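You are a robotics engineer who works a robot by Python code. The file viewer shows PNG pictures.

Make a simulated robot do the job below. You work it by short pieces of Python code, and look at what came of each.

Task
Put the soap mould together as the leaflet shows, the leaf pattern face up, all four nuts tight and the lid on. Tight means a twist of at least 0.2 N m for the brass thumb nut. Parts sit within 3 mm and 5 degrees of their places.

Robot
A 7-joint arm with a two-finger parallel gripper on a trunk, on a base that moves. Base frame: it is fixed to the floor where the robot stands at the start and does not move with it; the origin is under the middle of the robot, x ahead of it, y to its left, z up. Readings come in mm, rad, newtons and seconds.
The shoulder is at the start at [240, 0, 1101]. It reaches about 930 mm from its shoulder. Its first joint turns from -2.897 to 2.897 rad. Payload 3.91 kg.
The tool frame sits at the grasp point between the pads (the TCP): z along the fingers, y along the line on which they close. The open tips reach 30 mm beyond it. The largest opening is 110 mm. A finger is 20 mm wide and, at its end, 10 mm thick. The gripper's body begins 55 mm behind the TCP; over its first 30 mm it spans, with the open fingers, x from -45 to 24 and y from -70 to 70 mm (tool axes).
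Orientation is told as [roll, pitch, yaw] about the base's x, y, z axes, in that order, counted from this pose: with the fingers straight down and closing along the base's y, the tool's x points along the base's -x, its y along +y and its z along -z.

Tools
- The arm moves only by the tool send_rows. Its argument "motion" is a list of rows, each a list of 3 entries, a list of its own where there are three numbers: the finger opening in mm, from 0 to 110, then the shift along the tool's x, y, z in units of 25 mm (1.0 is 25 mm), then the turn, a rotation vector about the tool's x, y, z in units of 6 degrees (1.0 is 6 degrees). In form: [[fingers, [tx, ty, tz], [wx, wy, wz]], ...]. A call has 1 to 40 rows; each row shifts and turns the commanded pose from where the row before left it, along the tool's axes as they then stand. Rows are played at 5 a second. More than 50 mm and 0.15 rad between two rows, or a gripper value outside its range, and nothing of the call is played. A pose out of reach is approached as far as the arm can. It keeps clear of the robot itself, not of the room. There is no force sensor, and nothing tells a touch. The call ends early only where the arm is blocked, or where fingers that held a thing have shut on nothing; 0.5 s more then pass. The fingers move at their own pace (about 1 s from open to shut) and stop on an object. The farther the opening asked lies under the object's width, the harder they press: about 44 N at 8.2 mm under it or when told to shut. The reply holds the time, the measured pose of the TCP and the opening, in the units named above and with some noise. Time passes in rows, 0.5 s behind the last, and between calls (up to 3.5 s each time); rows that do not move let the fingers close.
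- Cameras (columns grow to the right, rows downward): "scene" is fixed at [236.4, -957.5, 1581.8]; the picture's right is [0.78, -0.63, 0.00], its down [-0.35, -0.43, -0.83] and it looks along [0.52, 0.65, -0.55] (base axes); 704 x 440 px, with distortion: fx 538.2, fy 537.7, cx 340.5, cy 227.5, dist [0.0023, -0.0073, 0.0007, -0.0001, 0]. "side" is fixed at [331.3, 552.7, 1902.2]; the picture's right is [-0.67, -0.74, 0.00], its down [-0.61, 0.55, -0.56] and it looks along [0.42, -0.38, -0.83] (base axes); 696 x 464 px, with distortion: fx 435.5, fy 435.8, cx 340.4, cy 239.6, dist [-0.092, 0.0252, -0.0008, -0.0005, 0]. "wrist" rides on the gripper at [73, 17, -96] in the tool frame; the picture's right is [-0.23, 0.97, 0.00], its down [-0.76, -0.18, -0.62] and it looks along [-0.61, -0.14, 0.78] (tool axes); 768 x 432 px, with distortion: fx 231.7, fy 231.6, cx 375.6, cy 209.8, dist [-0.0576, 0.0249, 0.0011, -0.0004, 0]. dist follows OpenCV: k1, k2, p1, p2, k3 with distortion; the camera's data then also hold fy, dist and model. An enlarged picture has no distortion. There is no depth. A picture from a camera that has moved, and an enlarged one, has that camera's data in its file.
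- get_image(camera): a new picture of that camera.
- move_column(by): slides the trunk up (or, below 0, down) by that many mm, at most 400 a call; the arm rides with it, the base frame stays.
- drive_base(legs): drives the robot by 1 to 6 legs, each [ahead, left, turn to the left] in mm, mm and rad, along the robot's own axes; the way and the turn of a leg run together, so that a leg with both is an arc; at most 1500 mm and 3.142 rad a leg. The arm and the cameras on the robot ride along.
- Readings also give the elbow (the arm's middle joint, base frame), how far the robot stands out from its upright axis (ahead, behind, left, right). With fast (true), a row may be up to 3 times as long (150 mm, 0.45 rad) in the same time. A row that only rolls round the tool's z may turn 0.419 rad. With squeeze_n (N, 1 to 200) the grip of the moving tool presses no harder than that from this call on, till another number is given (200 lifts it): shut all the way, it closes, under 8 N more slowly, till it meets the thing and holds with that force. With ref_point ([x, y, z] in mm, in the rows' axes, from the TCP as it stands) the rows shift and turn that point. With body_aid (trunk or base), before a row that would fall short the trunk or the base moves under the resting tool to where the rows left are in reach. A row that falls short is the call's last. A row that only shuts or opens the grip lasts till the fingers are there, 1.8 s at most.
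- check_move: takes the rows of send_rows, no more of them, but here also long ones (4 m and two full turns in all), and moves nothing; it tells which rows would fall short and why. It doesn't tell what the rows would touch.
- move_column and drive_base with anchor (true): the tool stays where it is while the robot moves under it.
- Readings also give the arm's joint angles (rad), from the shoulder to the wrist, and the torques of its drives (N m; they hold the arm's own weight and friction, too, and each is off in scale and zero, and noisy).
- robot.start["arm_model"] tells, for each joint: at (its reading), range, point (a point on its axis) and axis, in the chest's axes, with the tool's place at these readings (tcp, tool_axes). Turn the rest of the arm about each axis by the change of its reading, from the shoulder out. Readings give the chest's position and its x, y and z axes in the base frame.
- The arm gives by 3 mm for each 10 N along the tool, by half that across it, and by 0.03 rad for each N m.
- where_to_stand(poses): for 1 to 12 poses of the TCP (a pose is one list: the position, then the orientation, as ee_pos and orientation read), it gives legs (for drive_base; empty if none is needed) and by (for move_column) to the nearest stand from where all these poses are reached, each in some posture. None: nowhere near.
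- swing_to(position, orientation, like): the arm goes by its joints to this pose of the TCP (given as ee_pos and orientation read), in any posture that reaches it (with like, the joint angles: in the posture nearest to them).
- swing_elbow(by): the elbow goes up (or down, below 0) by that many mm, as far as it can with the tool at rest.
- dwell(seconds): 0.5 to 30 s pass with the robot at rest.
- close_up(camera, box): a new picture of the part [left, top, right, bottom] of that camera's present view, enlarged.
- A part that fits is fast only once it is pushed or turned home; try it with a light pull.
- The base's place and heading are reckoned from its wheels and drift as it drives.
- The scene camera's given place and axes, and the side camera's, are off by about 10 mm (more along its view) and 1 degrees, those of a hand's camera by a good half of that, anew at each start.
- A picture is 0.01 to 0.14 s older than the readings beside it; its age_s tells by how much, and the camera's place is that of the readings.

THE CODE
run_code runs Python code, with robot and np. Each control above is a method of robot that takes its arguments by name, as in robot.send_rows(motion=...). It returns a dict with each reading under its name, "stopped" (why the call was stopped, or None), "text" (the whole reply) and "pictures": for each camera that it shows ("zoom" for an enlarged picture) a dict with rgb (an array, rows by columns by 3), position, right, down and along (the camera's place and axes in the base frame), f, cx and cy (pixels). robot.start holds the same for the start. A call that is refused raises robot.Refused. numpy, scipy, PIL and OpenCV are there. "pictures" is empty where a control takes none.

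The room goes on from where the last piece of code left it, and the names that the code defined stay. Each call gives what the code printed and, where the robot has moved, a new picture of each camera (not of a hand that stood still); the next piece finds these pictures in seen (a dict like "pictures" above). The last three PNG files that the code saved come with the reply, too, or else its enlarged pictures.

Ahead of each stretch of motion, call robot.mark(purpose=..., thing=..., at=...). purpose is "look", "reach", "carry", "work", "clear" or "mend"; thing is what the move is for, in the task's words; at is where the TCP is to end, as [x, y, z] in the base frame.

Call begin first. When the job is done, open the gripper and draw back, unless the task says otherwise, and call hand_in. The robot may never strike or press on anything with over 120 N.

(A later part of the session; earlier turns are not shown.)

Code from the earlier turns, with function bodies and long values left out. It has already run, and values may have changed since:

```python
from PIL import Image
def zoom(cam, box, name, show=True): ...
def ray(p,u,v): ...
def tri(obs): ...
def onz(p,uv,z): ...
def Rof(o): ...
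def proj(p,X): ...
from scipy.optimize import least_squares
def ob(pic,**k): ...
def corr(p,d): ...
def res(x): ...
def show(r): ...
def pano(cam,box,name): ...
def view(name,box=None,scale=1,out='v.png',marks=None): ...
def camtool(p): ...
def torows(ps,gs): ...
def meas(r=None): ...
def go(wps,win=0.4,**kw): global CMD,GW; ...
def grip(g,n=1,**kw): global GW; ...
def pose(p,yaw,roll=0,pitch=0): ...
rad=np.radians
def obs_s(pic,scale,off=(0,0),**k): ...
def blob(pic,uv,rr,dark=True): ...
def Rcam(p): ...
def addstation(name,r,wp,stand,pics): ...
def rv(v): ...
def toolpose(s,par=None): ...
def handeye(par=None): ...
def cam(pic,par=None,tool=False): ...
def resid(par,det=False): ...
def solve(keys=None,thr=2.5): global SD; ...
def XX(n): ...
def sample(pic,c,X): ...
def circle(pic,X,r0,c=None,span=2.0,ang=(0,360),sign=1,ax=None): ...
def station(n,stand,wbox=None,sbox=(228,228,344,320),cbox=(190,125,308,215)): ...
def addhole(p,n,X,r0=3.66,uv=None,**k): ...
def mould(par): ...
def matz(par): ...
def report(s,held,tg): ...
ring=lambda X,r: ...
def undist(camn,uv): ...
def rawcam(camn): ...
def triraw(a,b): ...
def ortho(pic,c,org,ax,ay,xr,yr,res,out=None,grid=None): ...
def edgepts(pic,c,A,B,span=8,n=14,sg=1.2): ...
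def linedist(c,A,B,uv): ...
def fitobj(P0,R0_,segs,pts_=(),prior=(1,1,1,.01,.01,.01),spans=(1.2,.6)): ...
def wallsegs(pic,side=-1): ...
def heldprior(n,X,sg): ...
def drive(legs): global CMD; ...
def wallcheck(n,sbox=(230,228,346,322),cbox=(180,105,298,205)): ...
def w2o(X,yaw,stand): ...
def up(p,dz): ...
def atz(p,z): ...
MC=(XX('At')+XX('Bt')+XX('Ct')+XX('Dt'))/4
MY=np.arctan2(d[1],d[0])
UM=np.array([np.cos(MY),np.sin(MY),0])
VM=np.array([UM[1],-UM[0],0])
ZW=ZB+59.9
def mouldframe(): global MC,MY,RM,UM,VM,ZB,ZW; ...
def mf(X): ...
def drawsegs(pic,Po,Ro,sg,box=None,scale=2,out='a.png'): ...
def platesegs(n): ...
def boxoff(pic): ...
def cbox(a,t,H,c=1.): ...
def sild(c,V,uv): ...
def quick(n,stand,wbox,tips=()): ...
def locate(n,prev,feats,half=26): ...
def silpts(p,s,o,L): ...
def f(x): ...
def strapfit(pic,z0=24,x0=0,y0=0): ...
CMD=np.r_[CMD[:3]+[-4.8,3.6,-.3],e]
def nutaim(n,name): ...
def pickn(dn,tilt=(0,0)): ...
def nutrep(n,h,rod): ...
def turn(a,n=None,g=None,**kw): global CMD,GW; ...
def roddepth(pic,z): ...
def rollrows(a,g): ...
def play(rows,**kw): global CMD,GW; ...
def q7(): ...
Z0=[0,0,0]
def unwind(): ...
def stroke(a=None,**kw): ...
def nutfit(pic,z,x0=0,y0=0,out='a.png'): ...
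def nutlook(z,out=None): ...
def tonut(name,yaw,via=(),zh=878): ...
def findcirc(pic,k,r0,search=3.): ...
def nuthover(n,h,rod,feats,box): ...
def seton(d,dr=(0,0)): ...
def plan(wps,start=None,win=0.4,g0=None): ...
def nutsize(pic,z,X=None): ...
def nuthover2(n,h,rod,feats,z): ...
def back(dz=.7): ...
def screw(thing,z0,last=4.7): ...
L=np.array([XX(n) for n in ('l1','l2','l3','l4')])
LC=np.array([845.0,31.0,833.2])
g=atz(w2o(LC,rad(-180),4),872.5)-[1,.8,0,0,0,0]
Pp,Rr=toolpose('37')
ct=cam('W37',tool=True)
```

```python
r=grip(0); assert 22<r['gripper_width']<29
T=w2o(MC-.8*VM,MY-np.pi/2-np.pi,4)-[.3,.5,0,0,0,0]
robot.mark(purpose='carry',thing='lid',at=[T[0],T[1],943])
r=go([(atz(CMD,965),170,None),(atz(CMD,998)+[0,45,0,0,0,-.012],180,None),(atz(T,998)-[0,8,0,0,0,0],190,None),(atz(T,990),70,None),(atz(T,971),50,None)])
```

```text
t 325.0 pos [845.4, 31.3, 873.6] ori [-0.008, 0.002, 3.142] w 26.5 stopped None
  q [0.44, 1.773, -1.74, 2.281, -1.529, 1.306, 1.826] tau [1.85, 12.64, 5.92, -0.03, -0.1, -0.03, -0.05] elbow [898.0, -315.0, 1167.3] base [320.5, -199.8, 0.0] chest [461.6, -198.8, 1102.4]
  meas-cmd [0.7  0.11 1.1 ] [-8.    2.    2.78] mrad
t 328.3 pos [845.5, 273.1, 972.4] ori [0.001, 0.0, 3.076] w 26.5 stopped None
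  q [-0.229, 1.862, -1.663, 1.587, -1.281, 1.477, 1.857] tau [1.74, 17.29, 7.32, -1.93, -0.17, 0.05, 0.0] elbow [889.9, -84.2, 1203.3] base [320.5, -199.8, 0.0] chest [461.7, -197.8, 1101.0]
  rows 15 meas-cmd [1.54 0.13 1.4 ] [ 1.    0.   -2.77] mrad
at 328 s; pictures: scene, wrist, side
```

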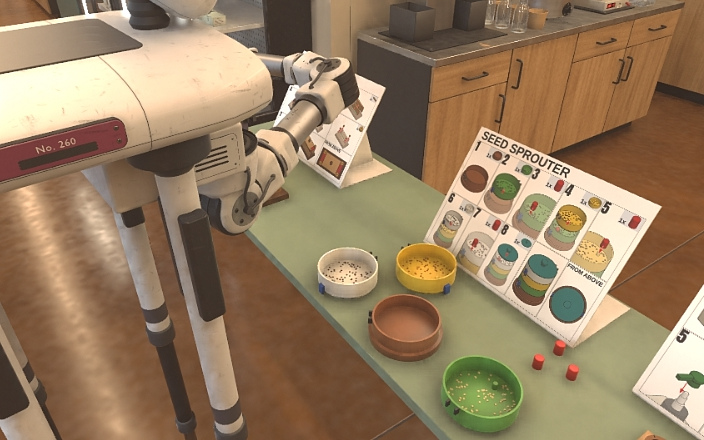

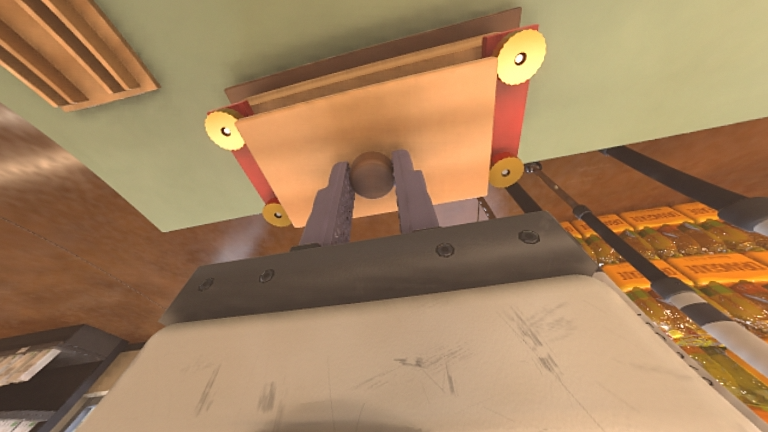

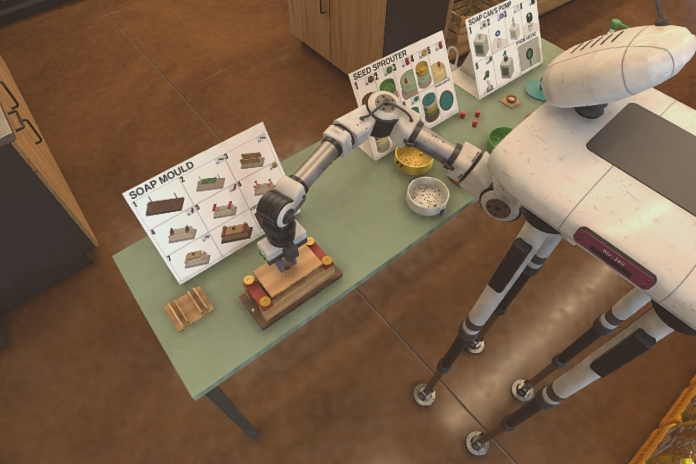

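```python
station('38',4,[180,35,560,250],sbox=(228,225,344,320),cbox=None)
ct=cam('W38',tool=True); _=ortho('W38',ct,[0,0,40.2],[0,1,0],[-1,0,0],(-95,95),(-60,60),.2,'b.png',10)
view('W38',scale=.55,out='a.png',marks=proj(cam('W38'),np.array([XX(n) for n in ['At','Bt','Ct','Dt','s1','s2']]))); view('S38',scale=1.3,out='c.png')
```

```text
38 readings differ [-3.26  0.78  1.64] [0.95 1.84 2.42]
at 328 s; pictures: b.png, a.png, c.png
```

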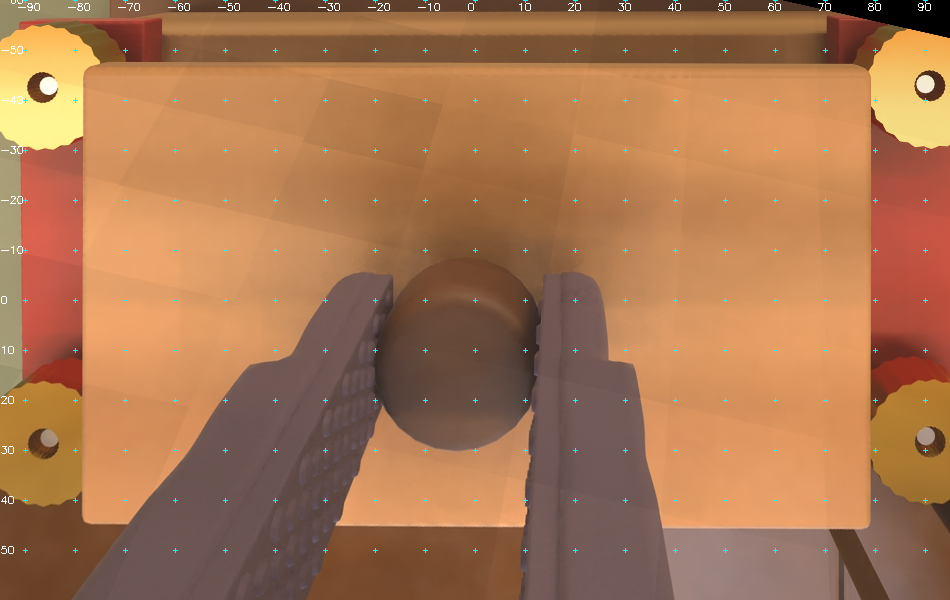

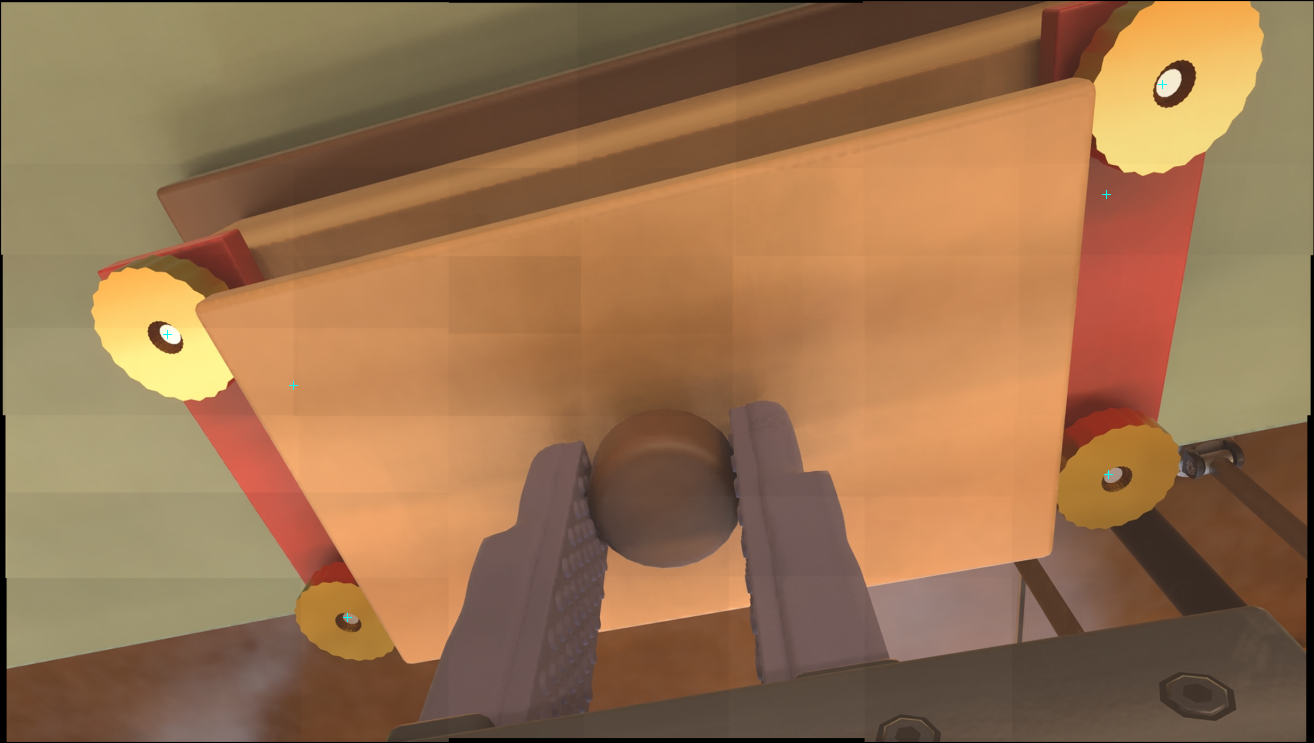

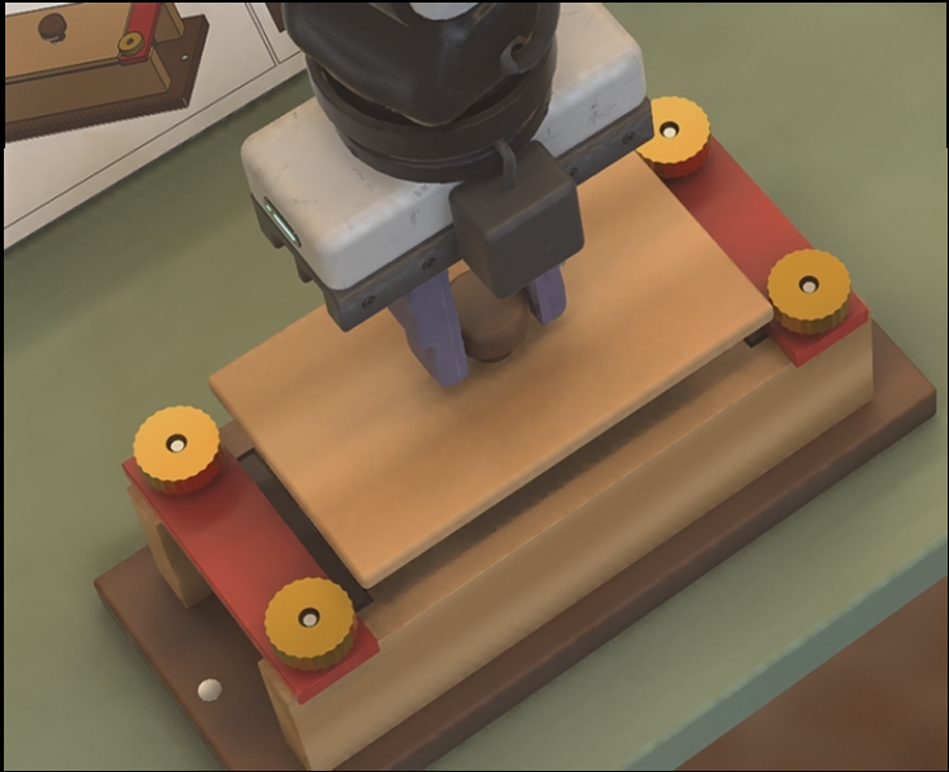

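```python
def lidpose(n,x0):
    for k in ('At','Bt','Ct','Dt'): findcirc('W'+n,k,2.02,2.)
    solve(['T'+n],thr=9); Pp,Rr=toolpose(n); ct=cam('W'+n,tool=True); P0=np.array(x0[:3]); R0_=rv(x0[3:6])
    sgs=[([46,-55,5.3],[46,60,5.3]),([-45.6,30,.4],[-45.6,70,.4]),([-45.6,-24,.4],[-45.6,6,.4]),([40,-78.8,.6],[-40,-78.8,.6]),([40,78.8,.6],[-40,78.8,.6])]
    uv=np.vstack([edgepts('W'+n,ct,P0+R0_@A,P0+R0_@B,span=7,n=10) for A,B in sgs])
    def f(x): return np.r_[sild(ct,x[:3]+cbox(x[6],x[7],6)@rv(x[3:6]).T,uv)/1.5,(x-[.8,0,40.2,0,0,0,46,79])/[2,2,.7,.01,.01,.02,.5,.5]]
    s=least_squares(f,x0,loss='soft_l1',x_scale='jac'); x=s.x; print('lid in tool',x*[1,1,1,1e3,1e3,1e3,1,1],np.median(np.abs(s.fun[:-8]*1.5)))
    Pl,Rl=Pp+Rr@x[:3],Rr@rv(x[3:6]); print('plug bottom centre',mf(Pl+Rl@[0,0,14]))
    for a in (29,-29):
        print([mf(Pl+Rl@[a,b,14]) for b in (-73,73)])
    u=RM.T@Rl@[0,-1,0]; print('yaw err mrad',-1000*u[0]); return x,mf(Pl+Rl@[0,0,14]),-u[0]
XL,pc,ye_=lidpose('38',np.array([.8,.3,40.2,0,0,.005,46,79]))
```

```text
W38 At r 2.0 e 0.01 shift [-0.2 -0.5  0. ]
  W38 Bt r 1.93 e 0.048 shift [-0.52 -0.48  0.  ]
  W38 Ct r 2.01 e 0.005 shift [-0.16 -0.97  0.  ]
  W38 Dt r 1.99 e 0.036 shift [-0.6  -1.07  0.  ]
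chi2 250.8 n 877 p 6
lid in tool [ 0.56 -0.05 39.8  -5.13 -1.41  1.97 46.24 79.2 ] 0.1267112547720899
plug bottom centre [-0.61  0.72 22.38]
[array([28.67, 73.61, 21.93]), array([ 28.12, -72.39,  22.7 ])]
[array([-29.33,  73.83,  22.05]), array([-29.88, -72.17,  22.83])]
yaw err mrad -3.783240073661464
at 328 s; pictures: none, as the robot has not moved
```

```python
r=go([(CMD+np.r_[.1*VM-.9*UM+[0,0,-19.5],-.002,0,.003],40,None)],win=.2)
```

```text
t 329.4 pos [844.1, 272.4, 952.5] ori [-0.005, 0.006, 3.084] w 26.5 stopped None
  q [-0.223, 1.84, -1.688, 1.607, -1.311, 1.443, 1.861] tau [1.85, 17.2, 7.48, -1.26, -0.24, -0.02, -0.08] elbow [894.6, -84.9, 1191.6] base [320.5, -199.8, 0.0] chest [461.6, -197.8, 1101.0]
  rows 4 meas-cmd [0.1  0.34 1.  ] [-3.    6.    2.23] mrad
at 329 s; pictures: scene, wrist, side
```

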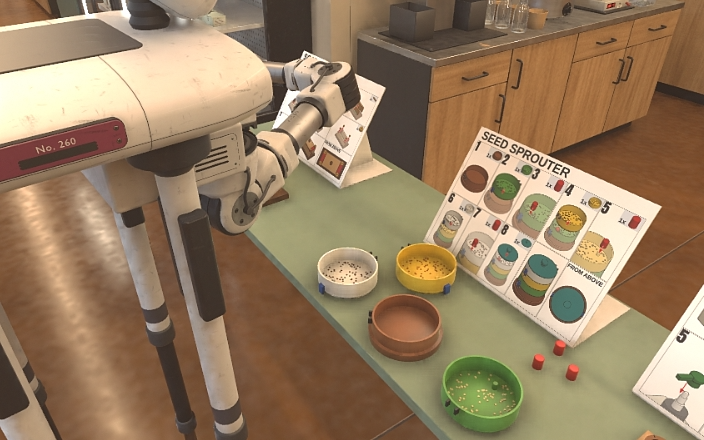

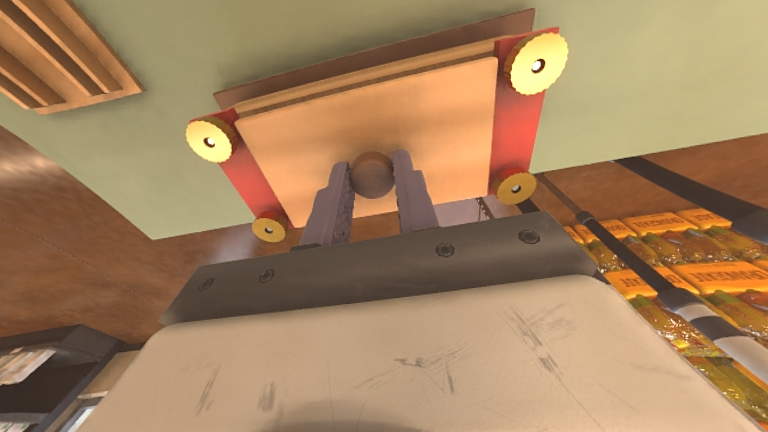

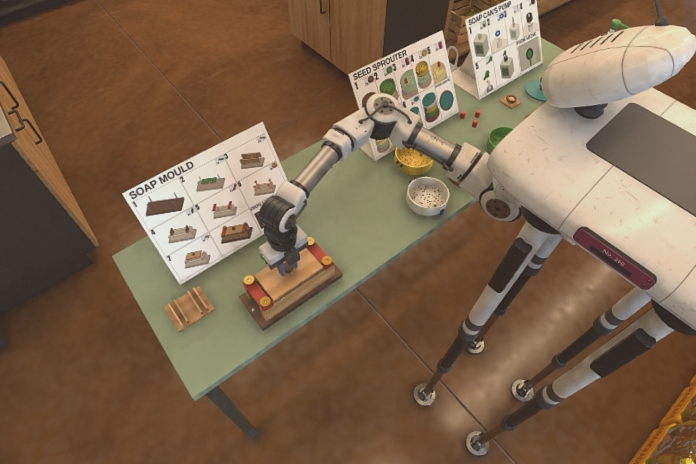

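```python
quick('39',4,[170,40,570,250]); XL,pc,ye_=lidpose('39',XL); view('W39',scale=.4,out='a.png')
```

```text
39 readings differ [-0.77  0.88  0.26] [3.11 4.74 0.66]
  W39 At r 1.97 e 0.035 shift [-0.55 -0.26  0.  ]
  W39 Bt r 1.77 e 0.107 shift [-0.69 -0.11  0.  ]
  W39 Ct r 2.0 e 0.01 shift [-0.55  0.11  0.  ]
  W39 Dt r 1.95 e 0.037 shift [-0.6 -0.   0. ]
chi2 252.3 n 891 p 6
lid in tool [ 0.56 -0.1  39.79 -6.28 -1.44  1.51 46.25 79.2 ] 0.08574399713584313
plug bottom centre [ 0.06 -0.23  2.37]
[array([28.77, 72.89,  2.45]), array([ 29.34, -73.11,   2.43])]
[array([-29.23,  72.66,   2.31]), array([-28.65, -73.34,   2.29])]
yaw err mrad 3.968843525767695
at 329 s; pictures: a.png
```

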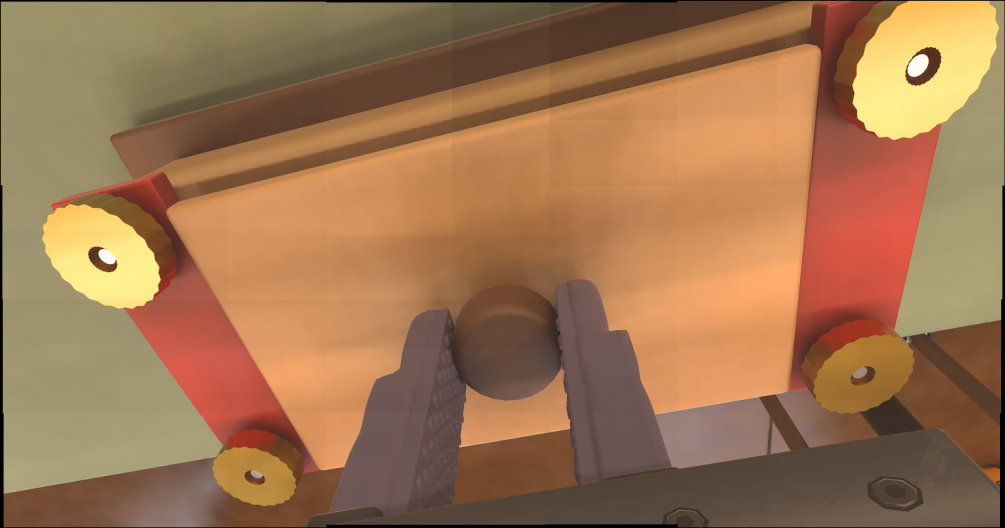

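```python
c0=CMD+[-.35,0,0,0,0,-.001]
r=go([(up(c0,-7),25,None),(up(c0,-14.5),20,None)],win=.2)
```

```text
t 330.6 pos [844.7, 273.8, 944.3] ori [-0.007, 0.005, 3.086] w 26.5 stopped None
  q [-0.229, 1.827, -1.702, 1.607, -1.325, 1.431, 1.864] tau [0.26, 13.27, 3.86, -1.08, -0.02, -0.14, -0.01] elbow [892.6, -83.8, 1187.3] base [320.5, -199.8, 0.0] chest [461.2, -198.3, 1101.3]
  rows 5 meas-cmd [1.05 1.74 7.3 ] [-5.    5.    5.23] mrad
at 331 s; pictures: scene, wrist, side
```

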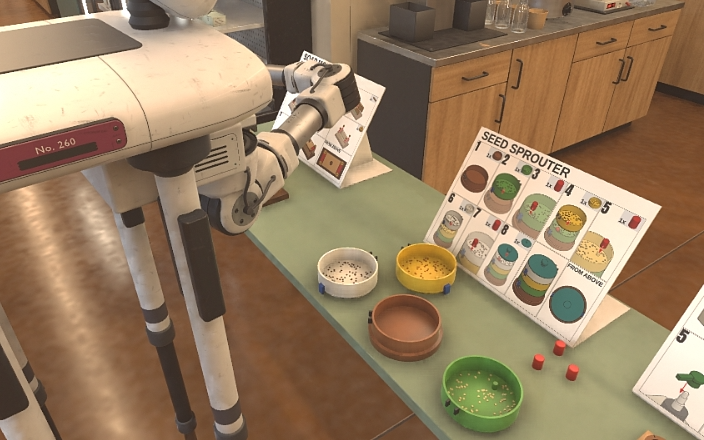

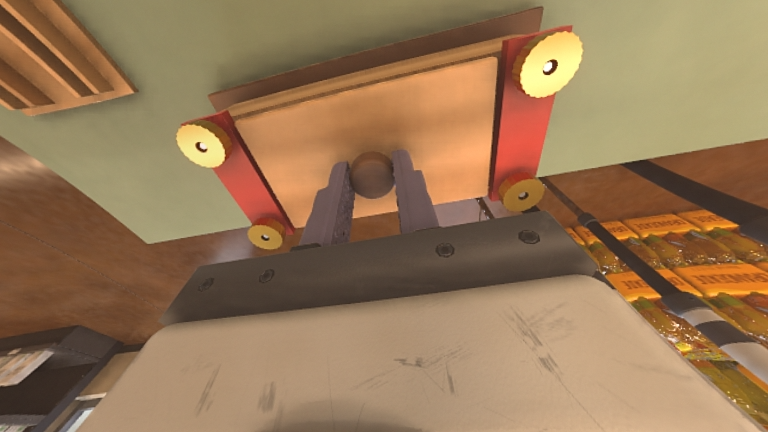

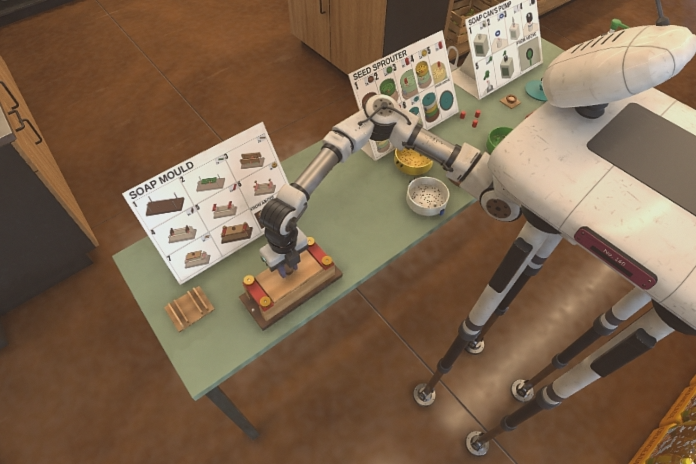

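```python
station('40',4,[160,40,580,255],sbox=(228,225,344,320),cbox=None); XL,pc,ye_=lidpose('40',XL); view('W40',scale=.4,out='a.png'); view('S40',scale=1.3,out='b.png')
```

```text
40 readings differ [-1.54  0.01  0.61] [-2.25 -0.03  0.74]
  W40 At r 1.98 e 0.038 shift [-0.2   0.66  0.  ]
  W40 Bt r 1.73 e 0.077 shift [-0.79  0.8   0.  ]
  W40 Ct r 2.01 e 0.01 shift [-0.11 -0.16  0.  ]
  W40 Dt r 1.93 e 0.061 shift [-0.7  -0.29  0.  ]
chi2 253.9 n 905 p 6
lid in tool [ 0.51 -0.08 39.77 -5.03 -3.81  1.9  46.26 79.2 ] 0.11259677852096672
plug bottom centre [-0.32  0.53 -6.4 ]
[array([28.29, 73.68, -6.3 ]), array([ 29.06, -72.32,  -6.4 ])]
[array([-29.71,  73.37,  -6.4 ]), array([-28.94, -72.63,  -6.5 ])]
yaw err mrad 5.320517927853094
at 331 s; pictures: a.png, b.png
```

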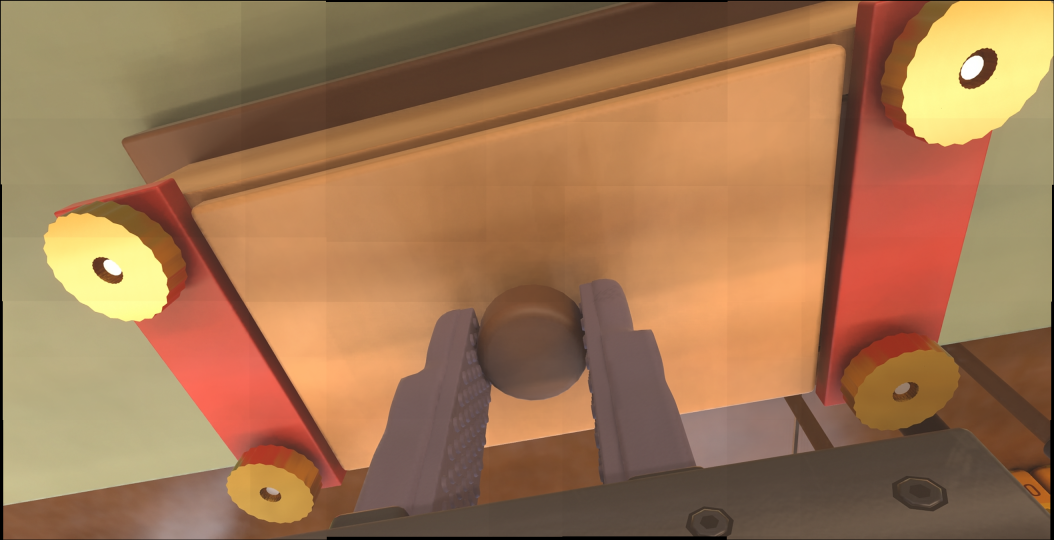

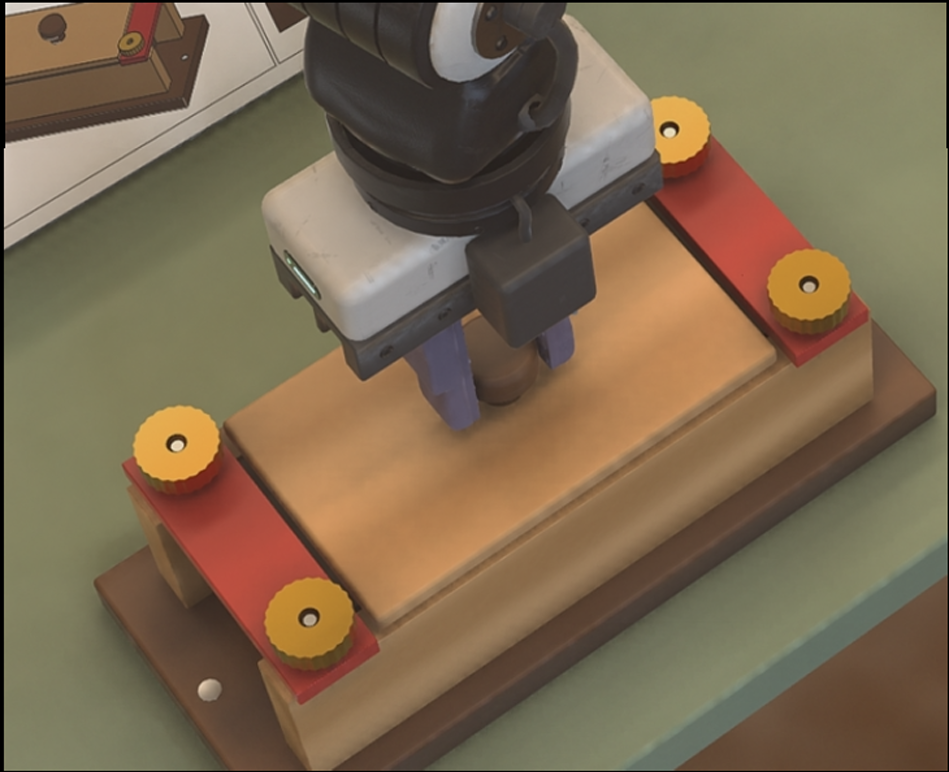

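```python
S_={'CL':silpts('CL',2.5,(130,90),[((60,195),(420,58)),((560,125),(940,400)),((50,266),(490,616)),((540,640),(585,620)),((885,492),(955,463))])}
for p in ('SL','W22'):
    c=cam(p); Ls=[([45.8,-70,-.5],[45.8,50,-.5]),([-40,-78.8,-.5],[40,-78.8,-.5]),([-46,-60,-6.2],[-46,60,-6.2]),([-35,79,-6.2],[20,79,-6.2])]
    S_[p]=np.vstack([edgepts(p,c,LC+A,LC+B,span=3 if p=='SL' else 6,n=8) for A,B in Ls])
cm={p:cam(p) for p in S_}
def f(x):
    V=x[:3]+(cbox(46.25,79.2,x[4])*[1,1,-1])@rv([0,0,x[3]]).T
    return np.concatenate([sild(cm[p],V,S_[p])/(2 if p[0]=='W' else .7) for p in S_])
s=least_squares(f,[*LC,0,7],loss='soft_l1',x_scale='jac'); print(s.x,s.fun.reshape(-1,8).mean(1))
print('rod tip - ZW',XX('At')[2]-ZW)
_=zoom('side',[268,268,328,308],'a')
```

```text
[844.9   31.06 833.9   -0.     6.84] [ 0.64 -0.27  0.09  0.12  0.25 -1.08 -1.45 -0.35 -0.12 -0.24  1.04 -0.92 -0.21]
rod tip - ZW 20.60380696596883
at 331 s; pictures: a.png
```

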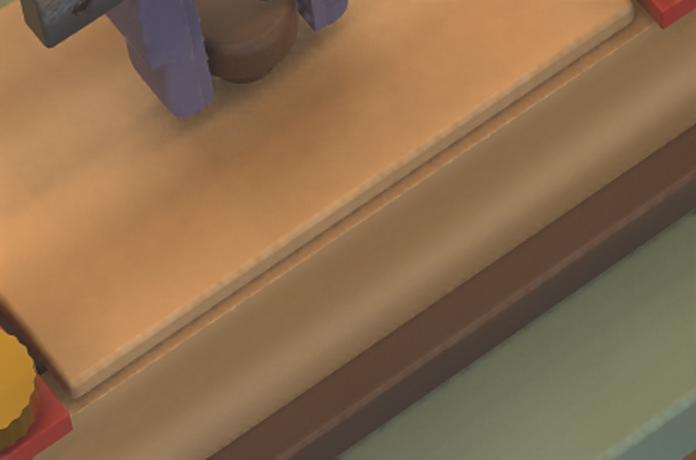

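```python
robot.mark(purpose='clear',thing='lid',at=[850,110,1060])
r=go([(up(CMD,6),15,60)],win=.2)
r=go([(atz(CMD,1000),130,None),(pose([850,110,1060],CMD[5]),200,None)])
```

```text
t 331.7 pos [844.2, 273.3, 944.8] ori [-0.007, 0.005, 3.086] w 59.4 stopped None
  q [-0.225, 1.831, -1.7, 1.613, -1.323, 1.431, 1.866] tau [1.43, 17.33, 7.05, -1.9, -0.05, 0.04, -0.01] elbow [894.0, -85.1, 1188.0] base [320.5, -199.8, 0.0] chest [461.6, -197.8, 1101.0]
  rows 3 meas-cmd [0.55 1.24 1.8 ] [-5.    5.    5.23] mrad
t 333.9 pos [849.7, 109.7, 1060.7] ori [-0.005, 0.004, 3.08] w 59.4 stopped None
  q [0.257, 1.923, -1.346, 1.99, -1.162, 1.618, 1.848] tau [1.33, 13.57, 6.14, -2.84, -0.05, 0.16, -0.02] elbow [895.7, -250.9, 1234.0] base [320.5, -199.8, 0.0] chest [461.6, -197.8, 1100.9]
  rows 9 meas-cmd [-0.3 -0.3  0.7] [-5.    4.   -0.77] mrad
at 334 s; pictures: scene, wrist, side
```

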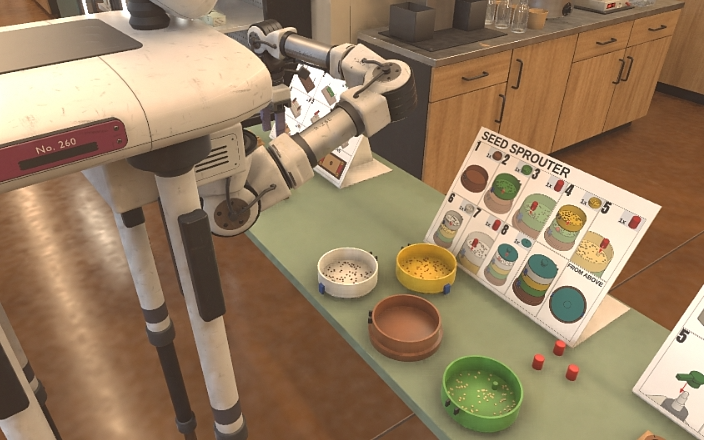

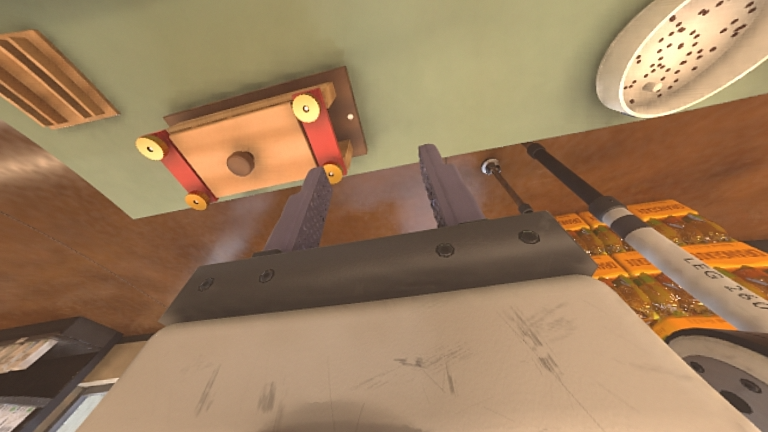

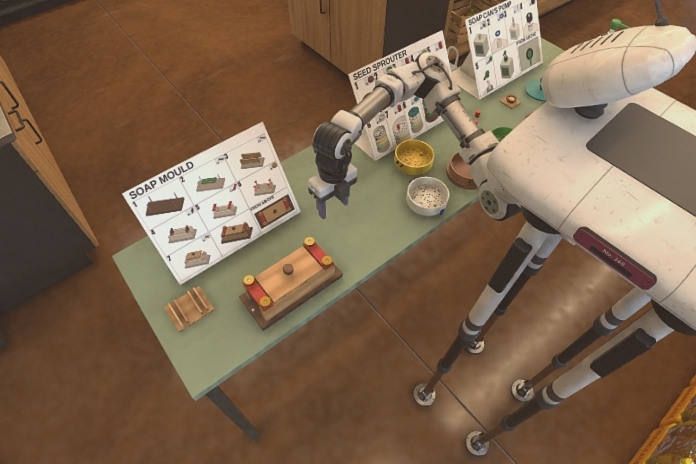

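```python
pano('side',(228,225,350,330),'SF'); view('SF',scale=1.3,out='a.png')
_=ortho('SF',cam('SF'),np.r_[MC[:2],ZW+7.6],UM,VM,(-130,130),(-70,70),.25,'b.png',20)
a=robot.start['pictures']['side']['rgb']; b=robot.get_image(camera='side')['pictures']['side']['rgb']
Image.fromarray(np.hstack([a[0:400,100:640],b[0:400,100:640]])).resize((1620,600),Image.LANCZOS).save('c.png')
```

```text
at 334 s; pictures: a.png, b.png, c.png
```

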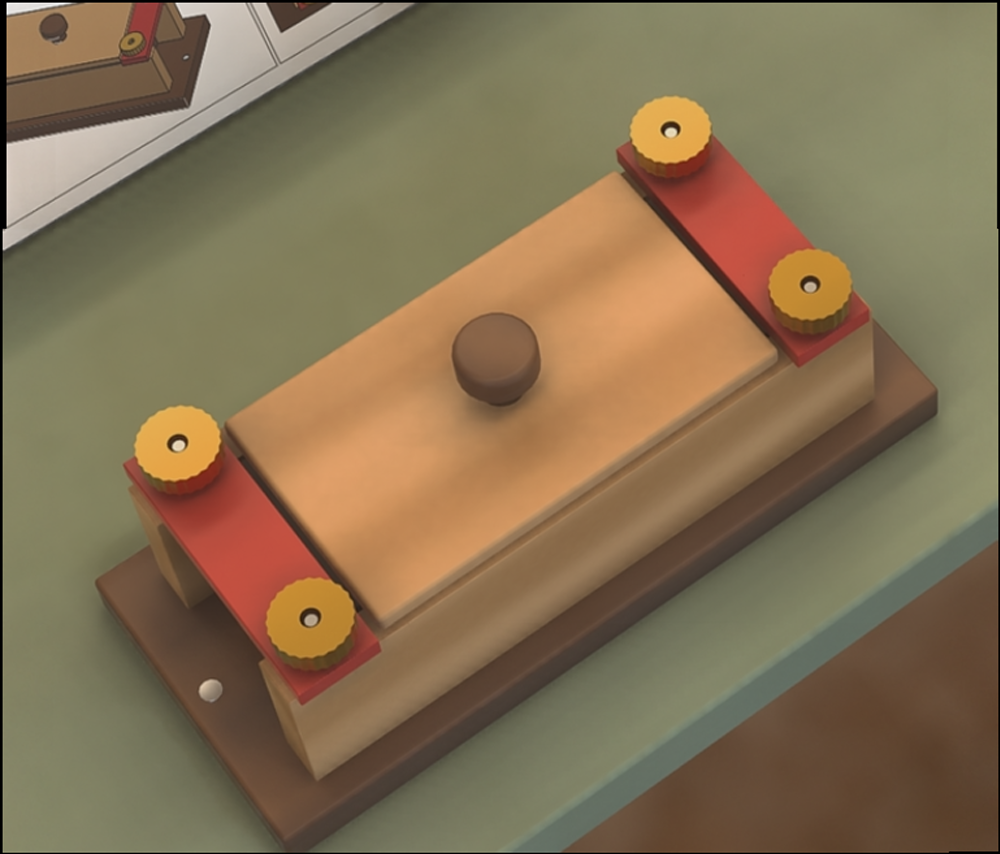

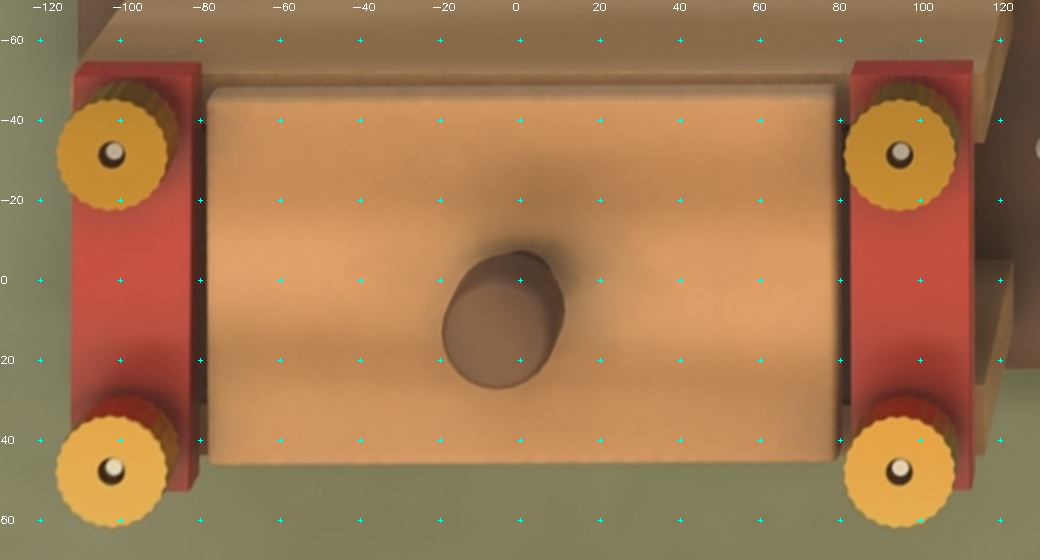

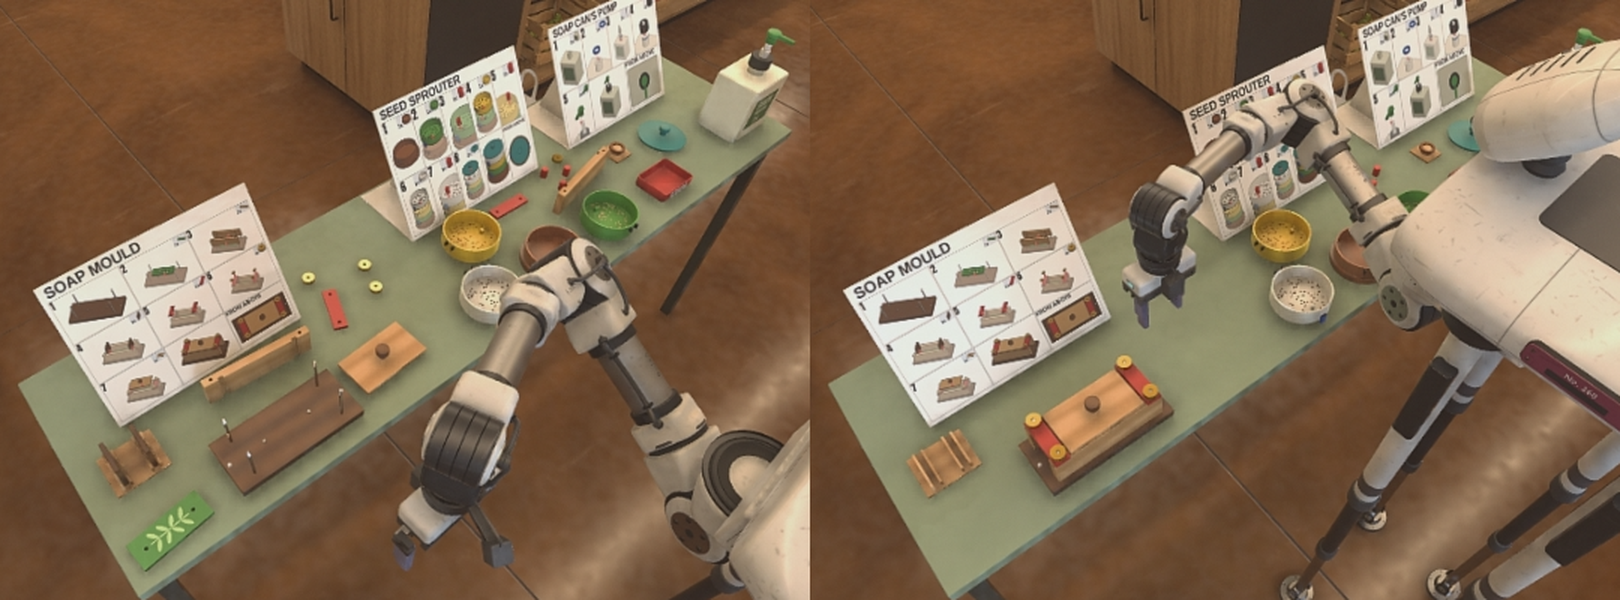

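Request:
hand_in()

```text
Handed in.
```

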